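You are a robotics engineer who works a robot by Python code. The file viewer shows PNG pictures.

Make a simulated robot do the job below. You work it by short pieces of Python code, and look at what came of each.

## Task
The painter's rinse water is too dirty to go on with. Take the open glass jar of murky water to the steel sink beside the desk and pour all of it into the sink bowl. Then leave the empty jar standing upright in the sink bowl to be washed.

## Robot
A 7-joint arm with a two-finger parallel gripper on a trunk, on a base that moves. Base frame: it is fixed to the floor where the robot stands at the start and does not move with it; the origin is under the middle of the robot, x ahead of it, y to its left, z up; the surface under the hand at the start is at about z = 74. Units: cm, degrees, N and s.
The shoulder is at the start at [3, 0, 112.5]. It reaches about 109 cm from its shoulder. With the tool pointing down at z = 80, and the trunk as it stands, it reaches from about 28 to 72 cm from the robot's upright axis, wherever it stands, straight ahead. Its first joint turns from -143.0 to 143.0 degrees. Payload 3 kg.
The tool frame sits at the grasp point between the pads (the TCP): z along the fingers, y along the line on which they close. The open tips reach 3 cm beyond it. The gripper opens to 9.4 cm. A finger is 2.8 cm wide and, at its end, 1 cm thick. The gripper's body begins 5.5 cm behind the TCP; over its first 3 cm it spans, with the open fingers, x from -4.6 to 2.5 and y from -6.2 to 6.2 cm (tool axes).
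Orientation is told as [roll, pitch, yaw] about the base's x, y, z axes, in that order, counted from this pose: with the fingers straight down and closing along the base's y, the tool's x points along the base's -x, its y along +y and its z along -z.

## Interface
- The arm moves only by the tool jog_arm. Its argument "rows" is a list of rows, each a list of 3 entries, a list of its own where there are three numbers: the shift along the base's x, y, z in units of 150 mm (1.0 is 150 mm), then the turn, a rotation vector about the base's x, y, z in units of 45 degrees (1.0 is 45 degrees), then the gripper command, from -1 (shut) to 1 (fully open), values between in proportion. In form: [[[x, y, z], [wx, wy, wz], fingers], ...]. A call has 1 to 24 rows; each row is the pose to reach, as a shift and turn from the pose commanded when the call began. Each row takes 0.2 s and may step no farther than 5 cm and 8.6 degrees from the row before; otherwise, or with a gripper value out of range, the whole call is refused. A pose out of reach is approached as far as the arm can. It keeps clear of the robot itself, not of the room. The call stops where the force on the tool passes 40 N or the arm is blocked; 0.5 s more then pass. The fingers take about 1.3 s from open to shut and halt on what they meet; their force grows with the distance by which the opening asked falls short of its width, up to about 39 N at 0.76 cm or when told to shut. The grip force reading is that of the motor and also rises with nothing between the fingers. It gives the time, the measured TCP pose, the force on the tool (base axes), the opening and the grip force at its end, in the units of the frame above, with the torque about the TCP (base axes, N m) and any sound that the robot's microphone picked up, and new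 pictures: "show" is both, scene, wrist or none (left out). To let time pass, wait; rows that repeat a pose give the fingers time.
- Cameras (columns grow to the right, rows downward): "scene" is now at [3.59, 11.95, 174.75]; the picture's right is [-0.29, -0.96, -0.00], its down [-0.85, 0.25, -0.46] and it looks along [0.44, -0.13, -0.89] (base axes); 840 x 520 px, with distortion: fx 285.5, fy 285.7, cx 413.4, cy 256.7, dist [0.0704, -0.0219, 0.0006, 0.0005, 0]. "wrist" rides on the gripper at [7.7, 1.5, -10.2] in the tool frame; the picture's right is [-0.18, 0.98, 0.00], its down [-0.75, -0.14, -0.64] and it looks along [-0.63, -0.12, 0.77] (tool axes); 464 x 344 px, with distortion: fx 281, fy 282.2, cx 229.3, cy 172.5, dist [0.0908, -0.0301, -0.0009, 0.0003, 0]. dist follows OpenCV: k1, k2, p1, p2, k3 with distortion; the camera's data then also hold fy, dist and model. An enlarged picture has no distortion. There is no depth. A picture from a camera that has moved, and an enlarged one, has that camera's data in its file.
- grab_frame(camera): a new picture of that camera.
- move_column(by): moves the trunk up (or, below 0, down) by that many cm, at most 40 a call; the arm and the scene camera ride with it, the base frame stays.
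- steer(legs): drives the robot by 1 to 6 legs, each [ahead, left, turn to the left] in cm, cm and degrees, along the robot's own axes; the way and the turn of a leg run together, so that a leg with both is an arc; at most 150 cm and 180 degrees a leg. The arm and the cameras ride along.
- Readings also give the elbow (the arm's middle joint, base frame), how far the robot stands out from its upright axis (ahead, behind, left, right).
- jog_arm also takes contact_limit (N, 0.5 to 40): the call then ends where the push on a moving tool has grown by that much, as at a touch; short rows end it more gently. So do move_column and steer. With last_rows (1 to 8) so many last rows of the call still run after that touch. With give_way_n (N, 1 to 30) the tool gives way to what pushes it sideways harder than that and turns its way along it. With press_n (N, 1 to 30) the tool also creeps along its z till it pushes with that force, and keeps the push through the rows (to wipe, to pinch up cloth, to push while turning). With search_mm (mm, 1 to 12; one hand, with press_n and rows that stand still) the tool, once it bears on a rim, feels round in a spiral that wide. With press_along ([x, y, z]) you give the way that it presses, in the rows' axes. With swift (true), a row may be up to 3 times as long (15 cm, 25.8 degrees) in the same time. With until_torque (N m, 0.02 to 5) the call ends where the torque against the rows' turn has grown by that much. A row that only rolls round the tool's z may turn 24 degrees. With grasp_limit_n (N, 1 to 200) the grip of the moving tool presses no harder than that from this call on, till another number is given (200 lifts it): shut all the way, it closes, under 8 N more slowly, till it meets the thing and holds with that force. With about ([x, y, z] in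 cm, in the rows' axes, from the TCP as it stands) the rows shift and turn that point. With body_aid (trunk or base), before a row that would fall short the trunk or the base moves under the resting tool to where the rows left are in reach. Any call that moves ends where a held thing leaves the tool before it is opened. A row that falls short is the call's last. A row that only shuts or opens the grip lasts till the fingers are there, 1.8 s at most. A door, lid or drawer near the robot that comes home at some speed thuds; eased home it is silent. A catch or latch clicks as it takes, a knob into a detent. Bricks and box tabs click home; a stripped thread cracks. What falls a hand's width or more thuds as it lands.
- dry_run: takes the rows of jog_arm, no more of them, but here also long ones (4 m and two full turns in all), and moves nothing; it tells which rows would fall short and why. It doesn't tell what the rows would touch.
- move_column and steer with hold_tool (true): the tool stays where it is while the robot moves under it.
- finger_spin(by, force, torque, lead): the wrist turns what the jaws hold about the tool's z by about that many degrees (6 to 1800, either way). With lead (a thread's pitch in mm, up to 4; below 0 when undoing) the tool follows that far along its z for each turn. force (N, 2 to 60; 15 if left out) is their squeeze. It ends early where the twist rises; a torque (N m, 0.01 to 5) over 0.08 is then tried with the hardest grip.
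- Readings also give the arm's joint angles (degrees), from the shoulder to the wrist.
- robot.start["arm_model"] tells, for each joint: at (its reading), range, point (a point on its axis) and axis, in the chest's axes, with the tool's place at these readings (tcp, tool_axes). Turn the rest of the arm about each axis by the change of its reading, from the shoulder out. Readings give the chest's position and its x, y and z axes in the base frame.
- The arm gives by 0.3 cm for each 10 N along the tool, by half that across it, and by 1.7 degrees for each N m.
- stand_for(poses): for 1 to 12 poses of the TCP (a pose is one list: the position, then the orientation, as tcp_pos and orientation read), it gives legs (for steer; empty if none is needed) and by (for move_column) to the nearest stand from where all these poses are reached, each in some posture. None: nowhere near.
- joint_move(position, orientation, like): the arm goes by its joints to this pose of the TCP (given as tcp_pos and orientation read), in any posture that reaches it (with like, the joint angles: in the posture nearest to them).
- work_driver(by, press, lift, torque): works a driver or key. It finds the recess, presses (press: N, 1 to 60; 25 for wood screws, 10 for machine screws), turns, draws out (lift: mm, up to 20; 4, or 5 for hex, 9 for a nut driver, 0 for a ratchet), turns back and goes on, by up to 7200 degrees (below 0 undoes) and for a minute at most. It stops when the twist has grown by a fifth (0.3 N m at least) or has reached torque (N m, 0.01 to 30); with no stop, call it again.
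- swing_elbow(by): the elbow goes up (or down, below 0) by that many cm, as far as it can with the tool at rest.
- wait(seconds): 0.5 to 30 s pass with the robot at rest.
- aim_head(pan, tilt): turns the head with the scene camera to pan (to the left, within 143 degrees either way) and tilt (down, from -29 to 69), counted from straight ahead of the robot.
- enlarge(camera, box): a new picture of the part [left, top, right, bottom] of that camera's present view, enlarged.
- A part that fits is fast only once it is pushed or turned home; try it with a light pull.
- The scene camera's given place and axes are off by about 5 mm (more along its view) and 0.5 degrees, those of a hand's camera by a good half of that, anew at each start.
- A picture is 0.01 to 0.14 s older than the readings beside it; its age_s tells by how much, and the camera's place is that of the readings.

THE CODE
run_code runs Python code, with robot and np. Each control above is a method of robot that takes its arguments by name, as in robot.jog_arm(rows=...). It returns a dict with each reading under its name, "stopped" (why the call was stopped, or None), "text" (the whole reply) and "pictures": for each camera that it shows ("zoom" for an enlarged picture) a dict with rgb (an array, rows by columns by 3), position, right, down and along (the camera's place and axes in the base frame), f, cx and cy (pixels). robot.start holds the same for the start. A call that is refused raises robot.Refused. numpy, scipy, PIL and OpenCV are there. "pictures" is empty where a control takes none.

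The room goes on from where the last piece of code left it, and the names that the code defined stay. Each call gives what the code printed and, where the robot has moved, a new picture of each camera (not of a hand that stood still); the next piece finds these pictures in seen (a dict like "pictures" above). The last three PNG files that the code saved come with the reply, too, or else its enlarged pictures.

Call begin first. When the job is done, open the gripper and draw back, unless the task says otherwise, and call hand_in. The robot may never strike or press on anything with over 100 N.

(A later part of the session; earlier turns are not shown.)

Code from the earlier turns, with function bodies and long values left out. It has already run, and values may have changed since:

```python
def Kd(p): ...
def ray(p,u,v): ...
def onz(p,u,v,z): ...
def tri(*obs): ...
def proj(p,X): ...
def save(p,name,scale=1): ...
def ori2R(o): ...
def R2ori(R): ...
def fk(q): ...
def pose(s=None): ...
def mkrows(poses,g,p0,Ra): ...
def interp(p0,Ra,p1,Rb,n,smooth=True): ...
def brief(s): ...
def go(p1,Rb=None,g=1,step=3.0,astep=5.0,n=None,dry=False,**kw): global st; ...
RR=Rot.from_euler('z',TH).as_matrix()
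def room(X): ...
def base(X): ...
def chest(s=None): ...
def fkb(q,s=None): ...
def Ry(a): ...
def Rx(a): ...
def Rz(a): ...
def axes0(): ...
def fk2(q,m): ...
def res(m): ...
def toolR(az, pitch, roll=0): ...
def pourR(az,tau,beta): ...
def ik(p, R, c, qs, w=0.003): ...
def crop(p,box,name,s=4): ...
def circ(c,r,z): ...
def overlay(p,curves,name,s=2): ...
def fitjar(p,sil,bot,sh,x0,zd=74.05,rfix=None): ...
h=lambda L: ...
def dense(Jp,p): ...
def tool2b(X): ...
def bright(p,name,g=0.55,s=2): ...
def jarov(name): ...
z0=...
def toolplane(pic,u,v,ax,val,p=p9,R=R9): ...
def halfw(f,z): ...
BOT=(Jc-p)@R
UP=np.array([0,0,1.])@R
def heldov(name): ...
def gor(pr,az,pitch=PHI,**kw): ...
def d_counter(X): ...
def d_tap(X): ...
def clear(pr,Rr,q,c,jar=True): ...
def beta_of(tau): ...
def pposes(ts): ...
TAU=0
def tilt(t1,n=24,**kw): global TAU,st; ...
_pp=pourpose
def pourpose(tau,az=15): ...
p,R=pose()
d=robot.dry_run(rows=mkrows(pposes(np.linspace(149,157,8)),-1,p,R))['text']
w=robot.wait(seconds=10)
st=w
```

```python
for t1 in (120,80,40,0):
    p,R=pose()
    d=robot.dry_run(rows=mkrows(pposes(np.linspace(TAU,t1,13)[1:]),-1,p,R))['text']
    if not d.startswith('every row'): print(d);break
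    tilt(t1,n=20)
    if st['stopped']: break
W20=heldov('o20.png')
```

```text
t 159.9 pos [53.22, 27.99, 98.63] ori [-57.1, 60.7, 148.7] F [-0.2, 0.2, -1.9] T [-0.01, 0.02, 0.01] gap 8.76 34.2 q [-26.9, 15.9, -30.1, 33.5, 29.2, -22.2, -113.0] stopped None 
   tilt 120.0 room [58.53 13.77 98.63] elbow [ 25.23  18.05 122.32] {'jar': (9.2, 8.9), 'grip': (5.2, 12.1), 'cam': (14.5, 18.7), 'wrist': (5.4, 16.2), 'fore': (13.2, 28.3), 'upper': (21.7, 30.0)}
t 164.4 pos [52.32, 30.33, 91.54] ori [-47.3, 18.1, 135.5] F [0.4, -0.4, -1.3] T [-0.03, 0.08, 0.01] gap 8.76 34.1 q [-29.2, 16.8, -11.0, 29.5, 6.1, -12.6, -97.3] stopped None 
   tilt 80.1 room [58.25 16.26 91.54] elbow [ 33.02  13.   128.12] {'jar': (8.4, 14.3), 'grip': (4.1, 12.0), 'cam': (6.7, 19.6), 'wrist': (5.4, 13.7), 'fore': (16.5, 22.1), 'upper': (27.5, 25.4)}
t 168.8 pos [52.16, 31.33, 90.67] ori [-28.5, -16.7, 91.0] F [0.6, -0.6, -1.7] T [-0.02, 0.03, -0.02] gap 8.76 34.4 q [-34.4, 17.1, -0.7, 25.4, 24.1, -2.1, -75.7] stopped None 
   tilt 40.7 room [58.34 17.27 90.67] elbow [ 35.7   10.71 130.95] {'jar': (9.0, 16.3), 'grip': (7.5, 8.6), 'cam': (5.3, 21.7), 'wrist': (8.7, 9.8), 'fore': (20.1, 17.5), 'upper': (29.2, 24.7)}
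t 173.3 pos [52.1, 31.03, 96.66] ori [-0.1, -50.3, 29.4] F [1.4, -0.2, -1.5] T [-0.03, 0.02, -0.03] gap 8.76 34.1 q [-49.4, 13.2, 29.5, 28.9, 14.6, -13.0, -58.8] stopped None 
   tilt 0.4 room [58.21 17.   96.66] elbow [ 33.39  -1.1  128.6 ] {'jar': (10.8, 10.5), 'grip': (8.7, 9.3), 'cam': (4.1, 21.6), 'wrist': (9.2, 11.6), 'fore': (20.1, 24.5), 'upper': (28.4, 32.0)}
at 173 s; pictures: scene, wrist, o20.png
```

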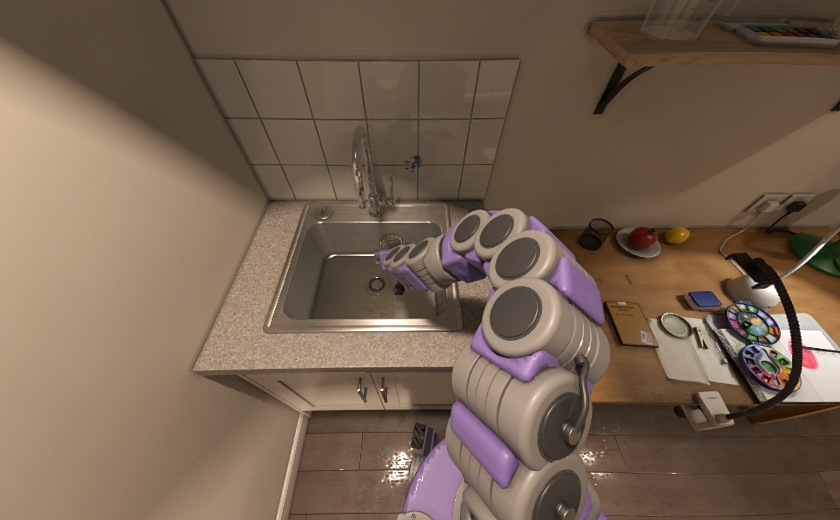

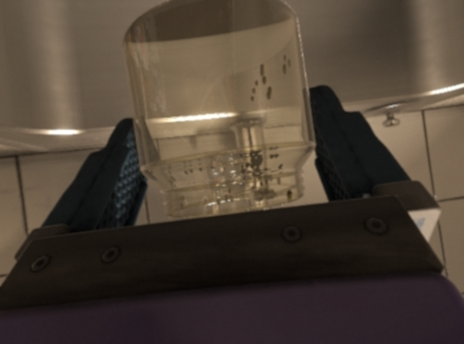

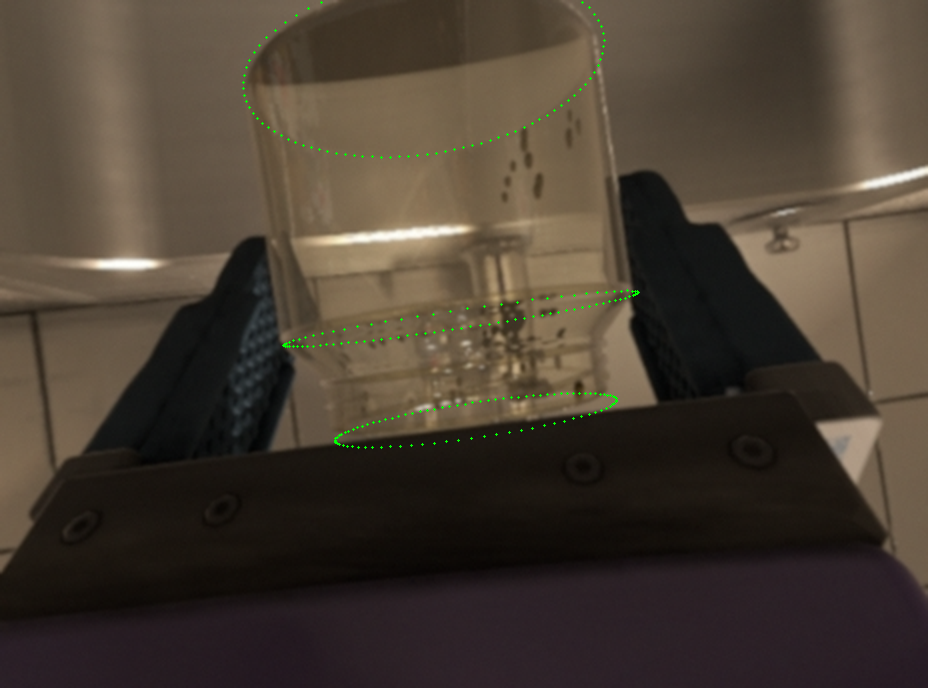

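```python
st=robot.swing_elbow(by=8);brief(st);print(room(st['elbow']),st['chest position'])
AZP=36;Rp=toolR(AZP,40);pp=np.array([66,36.3,74.5])-Rp@BOT;print(pp)
WAY=[(np.array([58.2,17,96.7]),15),(np.array([61,28,93.5]),31),(pp+[0,0,6],AZP),(pp,AZP)]
c=np.array(st['chest position']);q=np.array(st['joint angles'])
for i in range(len(WAY)-1):
    for s in (0.5,1):
        pr=WAY[i][0]*(1-s)+WAY[i+1][0]*s;Rr=toolR(WAY[i][1]*(1-s)+WAY[i+1][1]*s,40)
        q,e=ik(base(pr),RR@Rr,c,q);print(pr,q.round(0),round(e,2),clear(pr,Rr,q,c))
p,R=pose()
print(robot.dry_run(rows=mkrows([(base(a),RR@toolR(b,40)) for a,b in WAY[1:]],-1,p,R))['text'])
```

```text
t 174.9 pos [52.05, 30.99, 96.7] ori [-0.1, -50.2, 29.7] F [0.1, -0.4, -2.2] T [-0.04, 0.01, 0.02] gap 8.76 33.0 q [-49.3, 13.2, 29.5, 29.0, 14.7, -13.0, -58.8] stopped None 
[ 33.09  -0.93 128.99] [-3.87, -3.86, 109.68]
[64.65 35.33 80.66]
[59.6 22.5 95.1] [-45.  16.  13.  27.   3.  -9. -23.] 0.0 {'jar': (10.0, 10.8), 'grip': (10.5, 8.3), 'cam': (4.4, 19.8), 'wrist': (9.1, 8.5), 'fore': (19.1, 19.7), 'upper': (29.4, 26.0)}
[61.  28.  93.5] [-43.  19.   5.  24. -12.  -8.  -1.] 0.0 {'jar': (8.7, 12.4), 'grip': (10.2, 7.3), 'cam': (5.6, 18.5), 'wrist': (9.4, 6.3), 'fore': (17.4, 16.1), 'upper': (27.5, 22.7)}
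[62.82 31.66 90.08] [-43.  22.   2.  21. -16.  -7.   8.] 0.0 {'jar': (6.9, 12.9), 'grip': (10.1, 7.5), 'cam': (7.4, 19.4), 'wrist': (8.5, 6.9), 'fore': (13.9, 13.3), 'upper': (23.6, 19.4)}
[64.65 35.33 86.66] [-43.  25.   0.  18. -23.  -5.  17.] 0.0 {'jar': (5.1, 14.1), 'grip': (7.0, 10.1), 'cam': (9.5, 21.4), 'wrist': (8.1, 7.8), 'fore': (10.6, 10.8), 'upper': (19.1, 16.9)}
[64.65 35.33 83.66] [-43.  26.   0.  17. -21.  -6.  15.] 0.0 {'jar': (5.1, 15.0), 'grip': (6.6, 12.8), 'cam': (9.5, 24.0), 'wrist': (6.1, 9.9), 'fore': (7.9, 10.9), 'upper': (16.4, 16.2)}
[64.65 35.33 80.66] [-43.  28.   0.  16. -20.  -6.  14.] 0.0 {'jar': (5.1, 16.1), 'grip': (6.6, 13.1), 'cam': (9.5, 26.7), 'wrist': (4.2, 11.5), 'fore': (5.1, 11.5), 'upper': (13.6, 15.8)}
every row is in reach
at 175 s; pictures: scene, wrist
```

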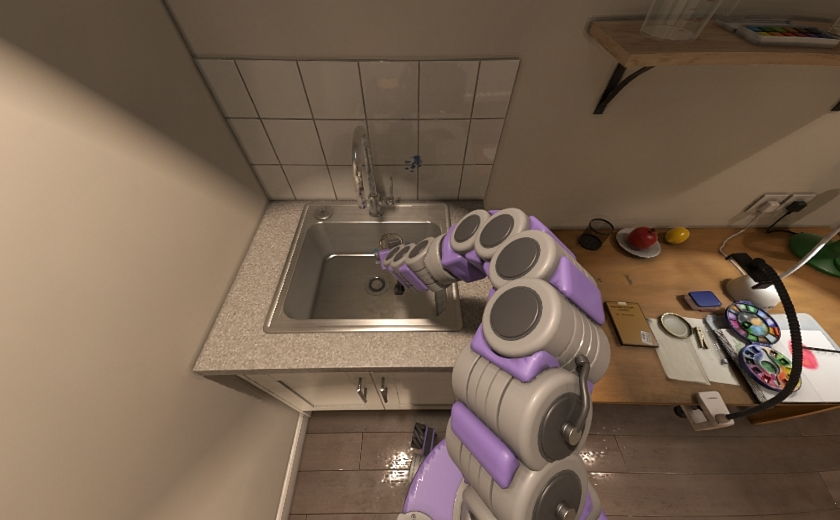

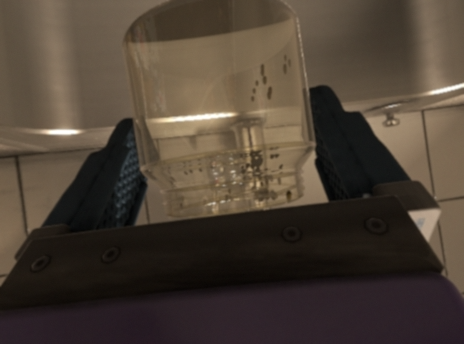

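```python
def cl(jar=True):
    p,R=pose();print('   ',clear(room(p),RR.T@R,np.array(st['joint angles']),np.array(st['chest position']),jar))
gor(WAY[1][0],WAY[1][1],n=16,contact_limit=5);cl()
if not st['stopped']:
    gor(WAY[2][0],WAY[2][1],n=16,contact_limit=5);cl()
save(robot.enlarge(camera='scene',box=[270,170,500,350])['pictures']['zoom'],'s.png')
```

```text
t 180.4 pos [52.03, 42.39, 93.28] ori [0.1, -50.1, 45.1] F [0.2, -0.1, -2.7] T [0.01, 0.0, -0.01] gap 8.76 33.9 q [-68.4, 16.8, 32.5, 21.5, 0.5, -5.1, -48.9] stopped None 
   room [60.99 28.01 93.28] elbow [ 34.53   7.67 125.07] chest 109.71
    {'jar': (8.7, 12.6), 'grip': (10.1, 7.5), 'cam': (5.5, 18.6), 'wrist': (9.2, 6.5), 'fore': (16.7, 17.6), 'upper': (25.0, 25.5)}
t 185.5 pos [53.92, 50.55, 86.87] ori [0.3, -49.9, 50.2] F [-0.2, -0.2, -3.2] T [-0.08, 0.01, 0.01] gap 8.76 33.8 q [-57.0, 24.1, 12.5, 17.8, -34.2, -5.0, 16.4] stopped None 
   room [64.86 35.44 86.87] elbow [ 37.95  17.78 120.29] chest 109.81
    {'jar': (4.9, 13.9), 'grip': (6.9, 9.9), 'cam': (9.7, 21.1), 'wrist': (7.8, 7.9), 'fore': (11.1, 11.6), 'upper': (19.7, 17.8)}
at 186 s; pictures: scene, wrist, s.png
```

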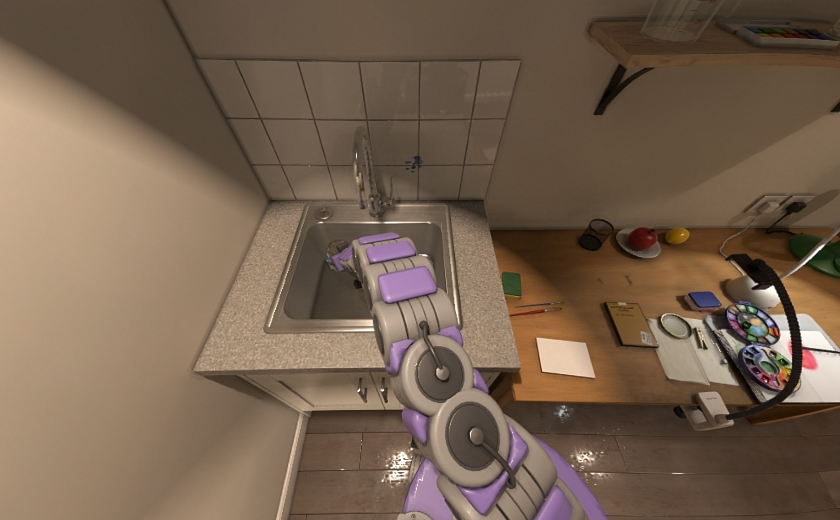

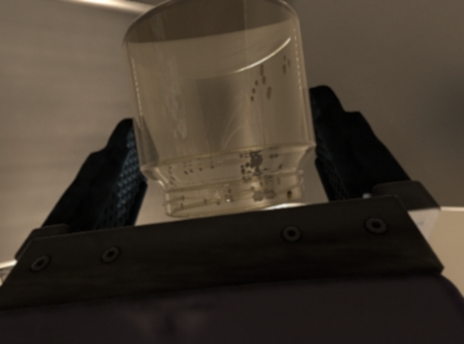

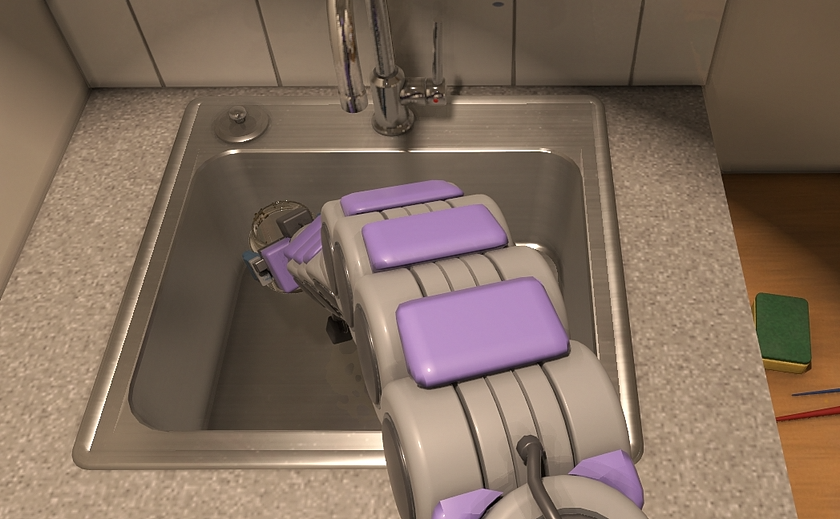

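```python
gor(pp+[0,0,2.5],AZP,n=10,contact_limit=3);cl()
if not st['stopped']:
    p,R=pose()
    st=robot.jog_arm(rows=mkrows(interp(p,R,base(pp+[0,0,-1.3]),RR@Rp,24,smooth=False),-1,p,R),contact_limit=2.5);brief(st);cl()
w=robot.wait(seconds=1);print(w['text'][:260]);st=w
p,R=pose();print('jar bottom',room(p+R@BOT),'tilt',np.degrees(np.arccos((R@UP)[2])))
W21=heldov('o21.png')
```

```text
t 187.7 pos [53.58, 50.4, 83.07] ori [-0.2, -50.0, 51.0] F [-0.5, 0.0, -1.2] T [-0.05, 0.03, 0.0] gap 8.76 34.0 q [-57.1, 25.7, 12.2, 17.3, -33.4, -6.2, 16.3] stopped None 
   room [64.49 35.38 83.07] elbow [ 38.16  18.3  116.91] chest 109.81
    {'jar': (5.3, 15.3), 'grip': (6.6, 12.9), 'cam': (9.4, 24.6), 'wrist': (5.6, 10.4), 'fore': (7.8, 11.9), 'upper': (16.7, 17.2)}
t 192.3 pos [53.63, 50.33, 80.24] ori [0.1, -50.0, 50.3] F [0.5, 0.4, 0.0] T [0.1, 0.06, -0.05] gap 8.76 34.4 q [-56.7, 27.2, 11.4, 16.5, -32.4, -6.6, 17.7] stopped stopped in row 20: the force on the tool changed by as much as was asked; the commanded pose now lies on the row's line, as far along as the tool got 
    {'jar': (5.2, 16.4), 'grip': (6.7, 13.3), 'cam': (9.3, 27.0), 'wrist': (3.6, 12.1), 'fore': (5.1, 12.4), 'upper': (14.1, 16.8)}
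t: 193.3
tcp_pos: [53.63, 50.32, 80.23]
orientation: [0.1, -50.0, 50.3]
force: [-0.4, 1.3, 0.6]
mean force: [0.09, 0.05, 0.58]
wrist_torque: [0.11, 0.06, -0.01]
finger_gap: 8.76
grip_force: 34.4
joint angles: [-56.7, 27.2, 11.4, 16.5, -32.4, -6.6, 17.8]
elbow:
jar bottom [65.87 36.26 74.07] tilt 0.2170446907995629
at 193 s; pictures: scene, wrist, o21.png
```

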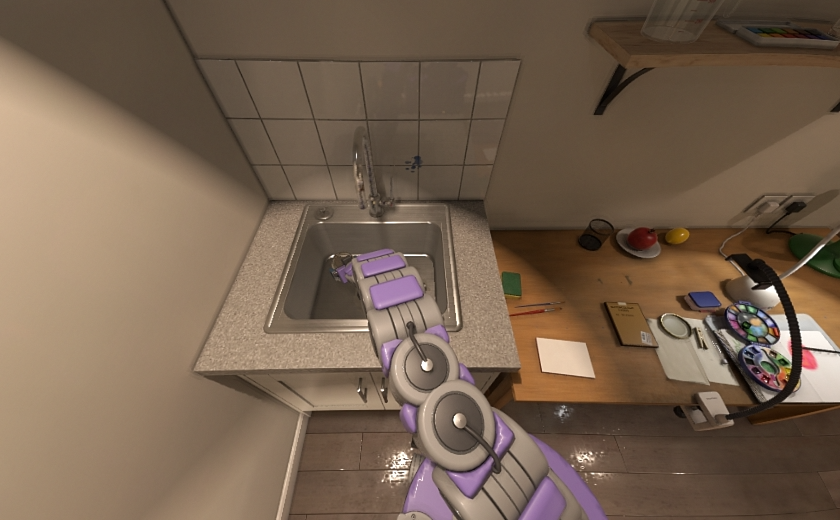

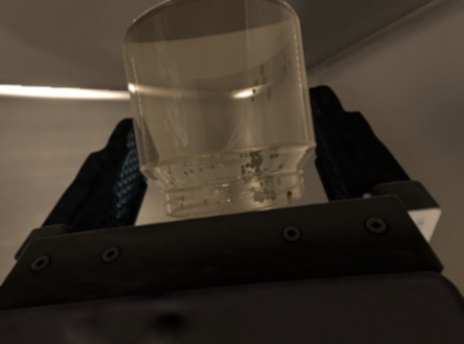

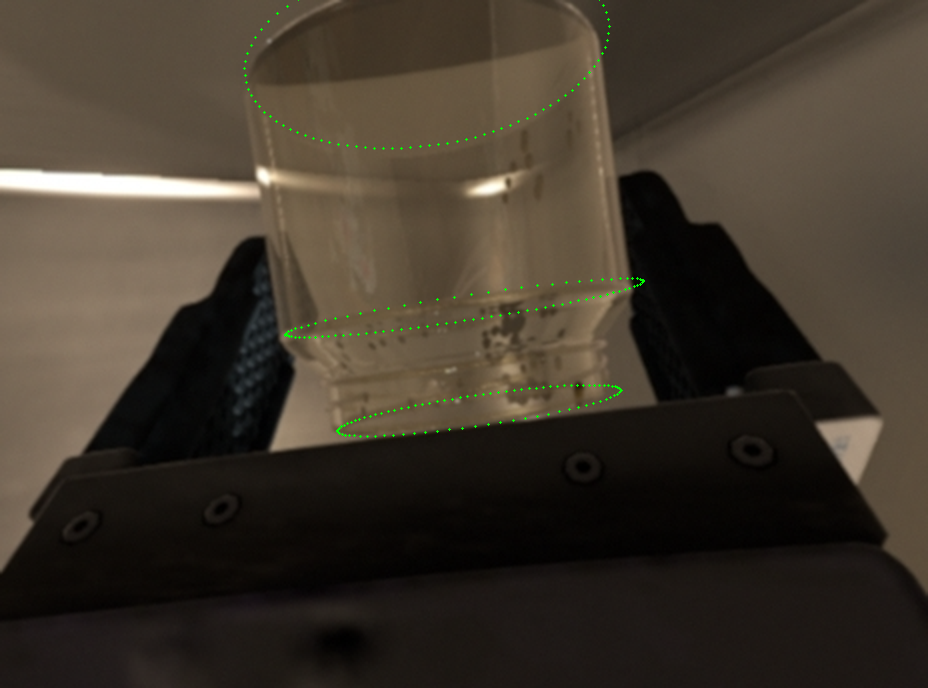

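```python
st=robot.jog_arm(rows=[z0+[1]]*8);brief(st)
W22=robot.grab_frame(camera='wrist')['pictures']['wrist'];save(W22,'w22.png',2)
p,R=pose();JP=p+R@BOT
go(p-3.5*R[:,2]+[0,0,0.5],R,g=1,n=14,contact_limit=2.5)
if not st['stopped']: go(p-11*R[:,2]+[0,0,1.5],R,g=1,n=14,contact_limit=3)
cl(False)
W23=robot.grab_frame(camera='wrist')['pictures']['wrist']
overlay(W23,[circ(JP,4.4,74.07),circ(JP,4.4,79.97),circ(JP,3.55,82.4)],'o23.png')
```

```text
t 195.3 pos [53.66, 50.3, 80.24] ori [0.1, -49.9, 50.4] F [-0.5, 0.3, 0.3] T [0.01, 0.0, 0.03] gap 9.4 0.0 q [-56.5, 27.2, 11.3, 16.5, -32.5, -6.5, 17.9] stopped None 
t 198.4 pos [51.92, 48.02, 83.11] ori [0.1, -49.9, 50.3] F [0.4, -0.7, -0.4] T [0.02, 0.0, -0.02] gap 9.4 0.1 q [-60.2, 24.6, 16.5, 19.1, -30.6, -7.3, 7.7] stopped None 
t 202.4 pos [48.29, 43.95, 88.69] ori [0.0, -49.9, 50.4] F [-0.7, -0.5, -1.1] T [-0.01, -0.02, 0.05] gap 9.4 0.0 q [-61.4, 19.5, 24.4, 23.8, -18.9, -8.2, -21.9] stopped None 
    {'grip': (4.9, 11.2), 'cam': (2.6, 23.6), 'wrist': (4.0, 11.2), 'fore': (12.9, 18.1), 'upper': (22.9, 22.8)}
at 202 s; pictures: scene, wrist, w22.png, o23.png
```

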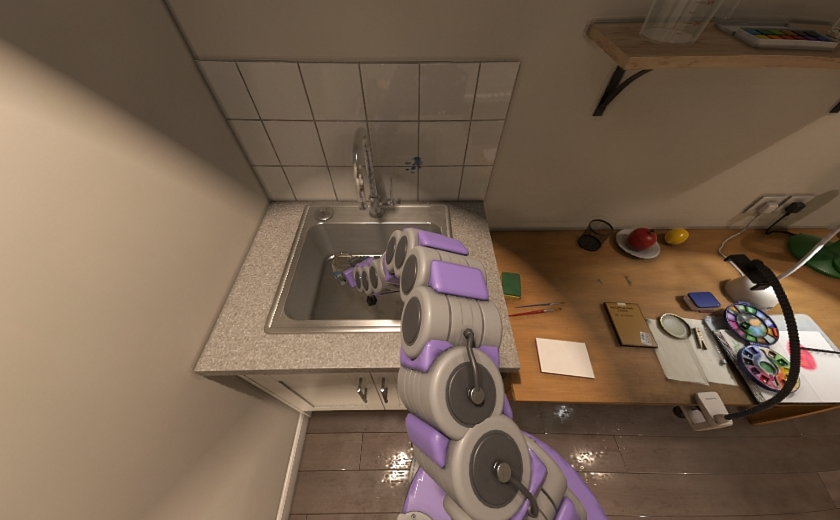

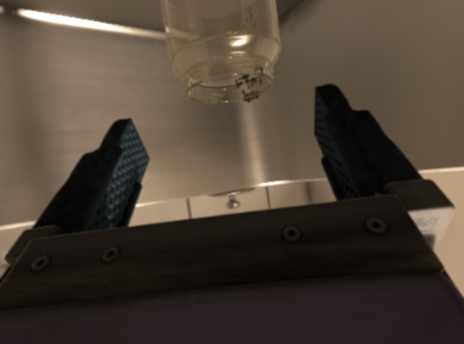

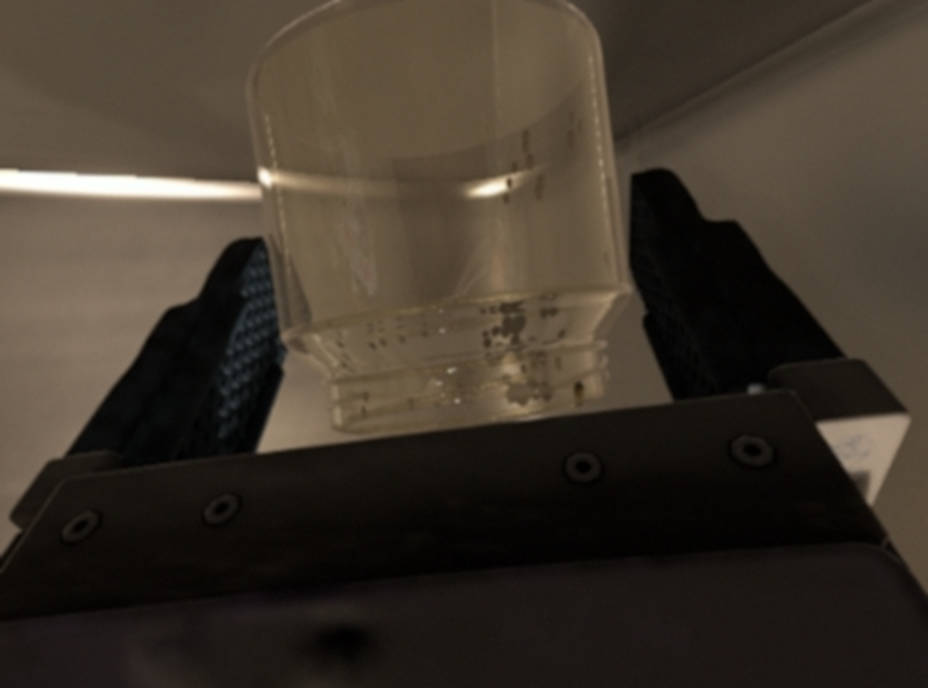

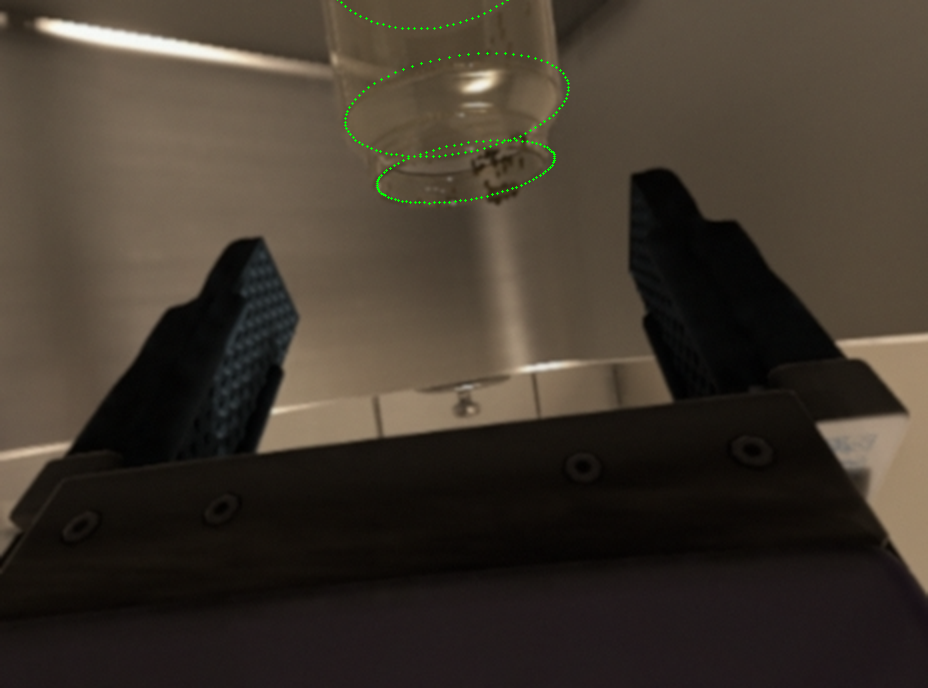

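```python
gor([57.5,29,96],33,g=1,n=12,contact_limit=5);cl(False)
if not st['stopped']: gor([51,16,104],20,g=1,n=14);cl(False)
if not st['stopped']: gor([47,-6,116],0,pitch=65,g=1,n=20);cl(False)
Sx=robot.grab_frame(camera='scene')['pictures']['scene']
save(robot.enlarge(camera='scene',box=[260,190,470,345])['pictures']['zoom'],'s.png')
save(robot.enlarge(camera='scene',box=[305,235,385,295])['pictures']['zoom'],'s2.png')
```

```text
t 206.2 pos [48.5, 42.48, 96.01] ori [-0.5, -49.9, 48.0] F [0.6, -0.2, -0.3] T [0.0, -0.02, -0.01] gap 9.4 0.2 q [-53.1, 16.0, 17.4, 26.2, -2.9, -8.0, -28.6] stopped None 
   room [57.59 28.98 96.01] elbow [ 34.41   9.36 130.3 ] chest 110.06
    {'grip': (9.6, 6.3), 'cam': (4.1, 19.3), 'wrist': (9.1, 8.0), 'fore': (20.1, 19.3), 'upper': (29.8, 26.1)}
t 209.4 pos [45.23, 28.41, 103.96] ori [0.3, -50.1, 34.3] F [0.0, -0.1, -0.9] T [-0.04, -0.01, 0.02] gap 9.4 0.1 q [-36.7, 8.5, 12.0, 34.3, 12.4, -11.7, -32.0] stopped None 
   room [ 50.9   16.18 103.96] elbow [ 27.68   0.99 139.25] chest 109.89
    {'grip': (13.3, 15.5), 'cam': (10.1, 26.1), 'wrist': (14.1, 17.9), 'fore': (28.3, 31.6), 'upper': (31.5, 38.6)}
t 213.8 pos [47.15, 5.89, 116.09] ori [0.0, -25.1, 14.5] F [0.3, 0.0, 0.0] T [-0.02, -0.04, -0.01] gap 9.4 0.1 q [-7.1, 2.7, -6.1, 28.8, 24.7, 11.1, -21.1] stopped None 
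   room [ 47.12  -6.1  116.09] elbow [ 19.08  -2.01 151.2 ] chest 109.88
    {'grip': (27.8, 28.0), 'cam': (28.2, 38.3), 'wrist': (29.6, 32.2), 'fore': (44.8, 43.6), 'upper': (32.7, 52.0)}
at 214 s; pictures: scene, wrist, s.png, s2.png
```

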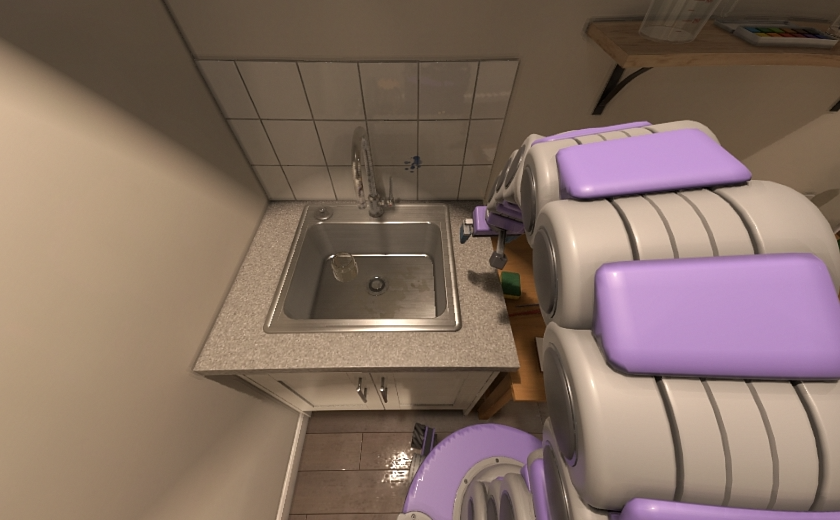

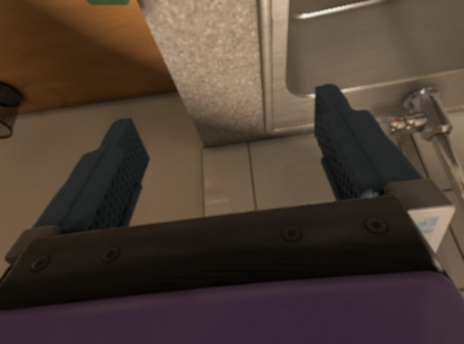

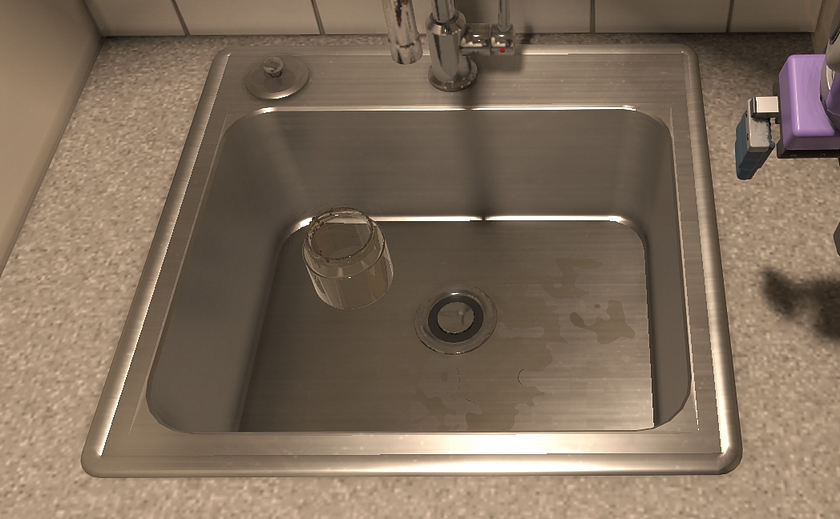

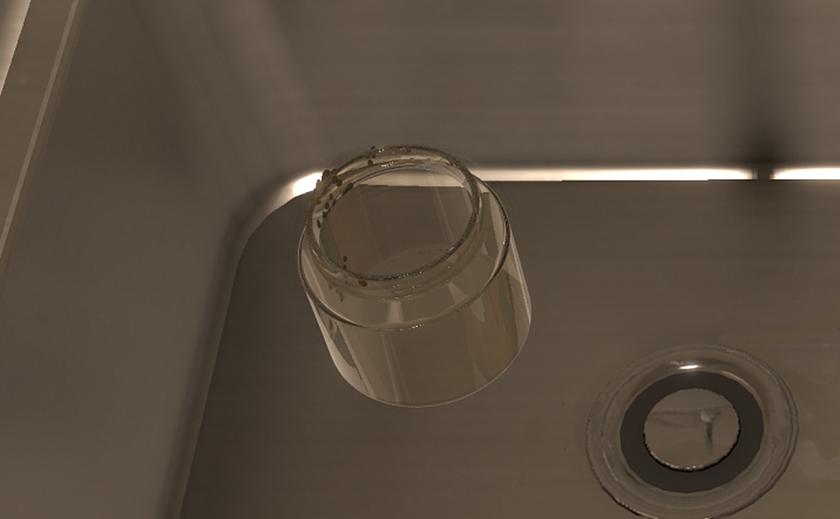

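```python
gor([48,-30,116],-35,pitch=88,g=1,n=20)
Wd=robot.grab_frame(camera='wrist')['pictures']['wrist']
uv=proj(Wd,base([60.5,-56,74]))[0];print(uv)
zd=robot.enlarge(camera='wrist',box=[int(uv[0]-70),int(max(0,uv[1]-50)),int(uv[0]+70),int(max(0,uv[1]-50)+100)])['pictures']['zoom']
save(zd,'d.png',2)
print('px per cm',np.linalg.norm(proj(zd,base([60.5,-56,74]))-proj(zd,base([60.5,-57,74])))*2)
```

```text
t 218.6 pos [53.92, -17.09, 116.05] ori [0.5, -2.1, -20.5] F [-0.3, -0.3, 0.1] T [0.0, 0.0, 0.03] gap 9.4 0.1 q [26.3, 11.2, -9.7, 15.6, 16.4, 26.8, 3.0] stopped None 
   room [ 47.92 -30.05 116.05] elbow [ 28.59 -18.18 147.29] chest 109.88
[185.24 135.16]
px per cm 26.105836424709626
at 219 s; pictures: scene, wrist, d.png
```

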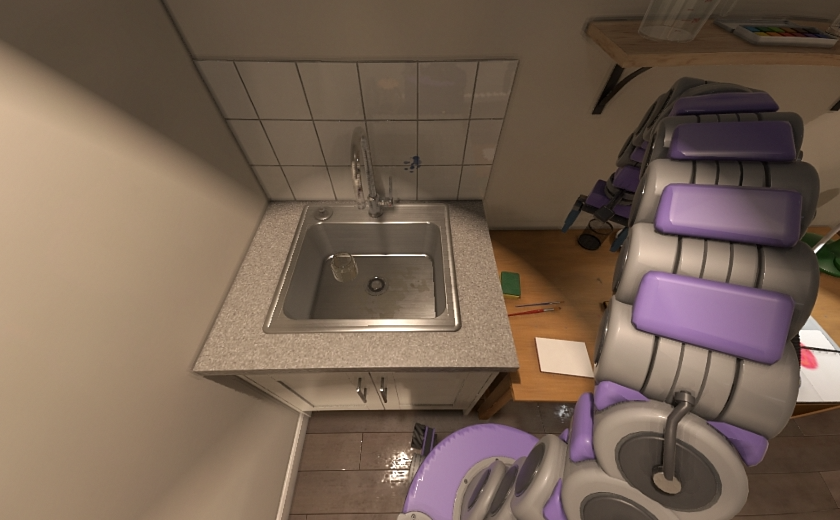

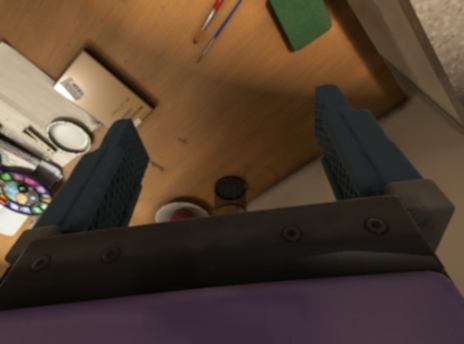

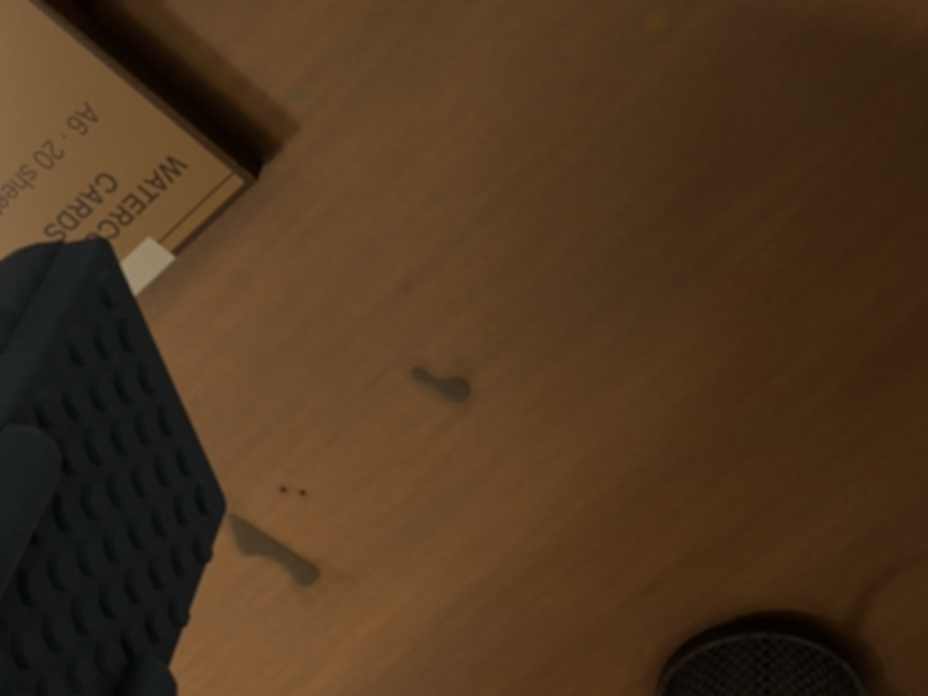

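```python
for nm,u,z,was in [('cards corner',(155,108),75.5,(51.6,-54.9)),('mesh cup',(231,187),74.3,(81,-61.1)),('lid',(69,135),75,(42.9,-73)),('sponge',(300,18),77,(57.7,-24.4))]:
    print(nm,room(onz(Wd,*u,z))[:2],was)
st=robot.wait(seconds=2);brief(st)
zf=robot.enlarge(camera='scene',box=[305,235,385,295])['pictures']['zoom']
overlay(zf,[circ(JP,4.4,74.07),circ(JP,4.4,79.97),circ(JP,3.55,82.4)],'f.png',1)
```

```text
cards corner [ 51.77 -54.18] (51.6, -54.9)
mesh cup [ 78.84 -60.22] (81, -61.1)
lid [ 42.84 -72.32] (42.9, -73)
sponge [ 58.91 -24.98] (57.7, -24.4)
t 220.6 pos [53.92, -17.1, 116.05] ori [0.5, -2.1, -20.5] F [-0.1, 0.5, 0.4] T [-0.01, -0.03, -0.02] gap 9.4 0.1 q [26.3, 11.2, -9.6, 15.6, 16.4, 26.8, 3.0] stopped None
at 221 s; pictures: scene, wrist, f.png
```

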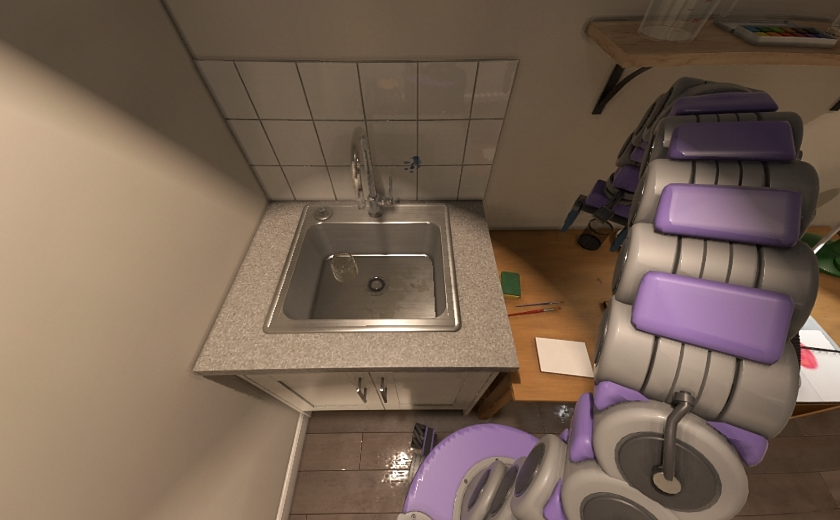

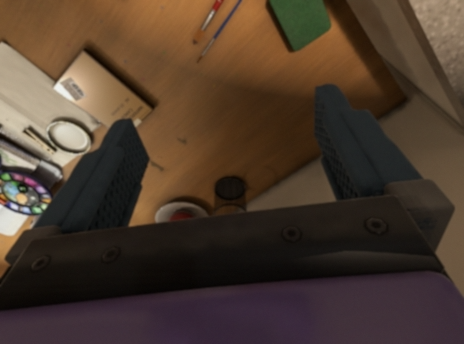

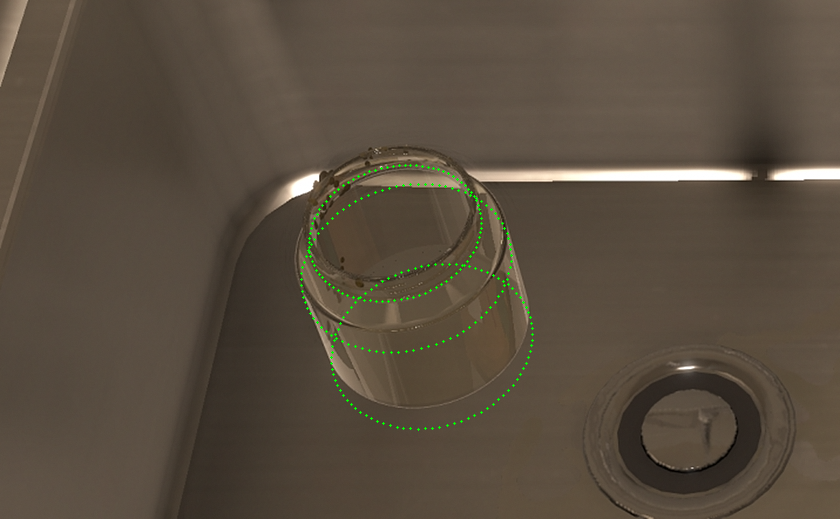

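Request:
hand_in()

```text
Handed in.
```

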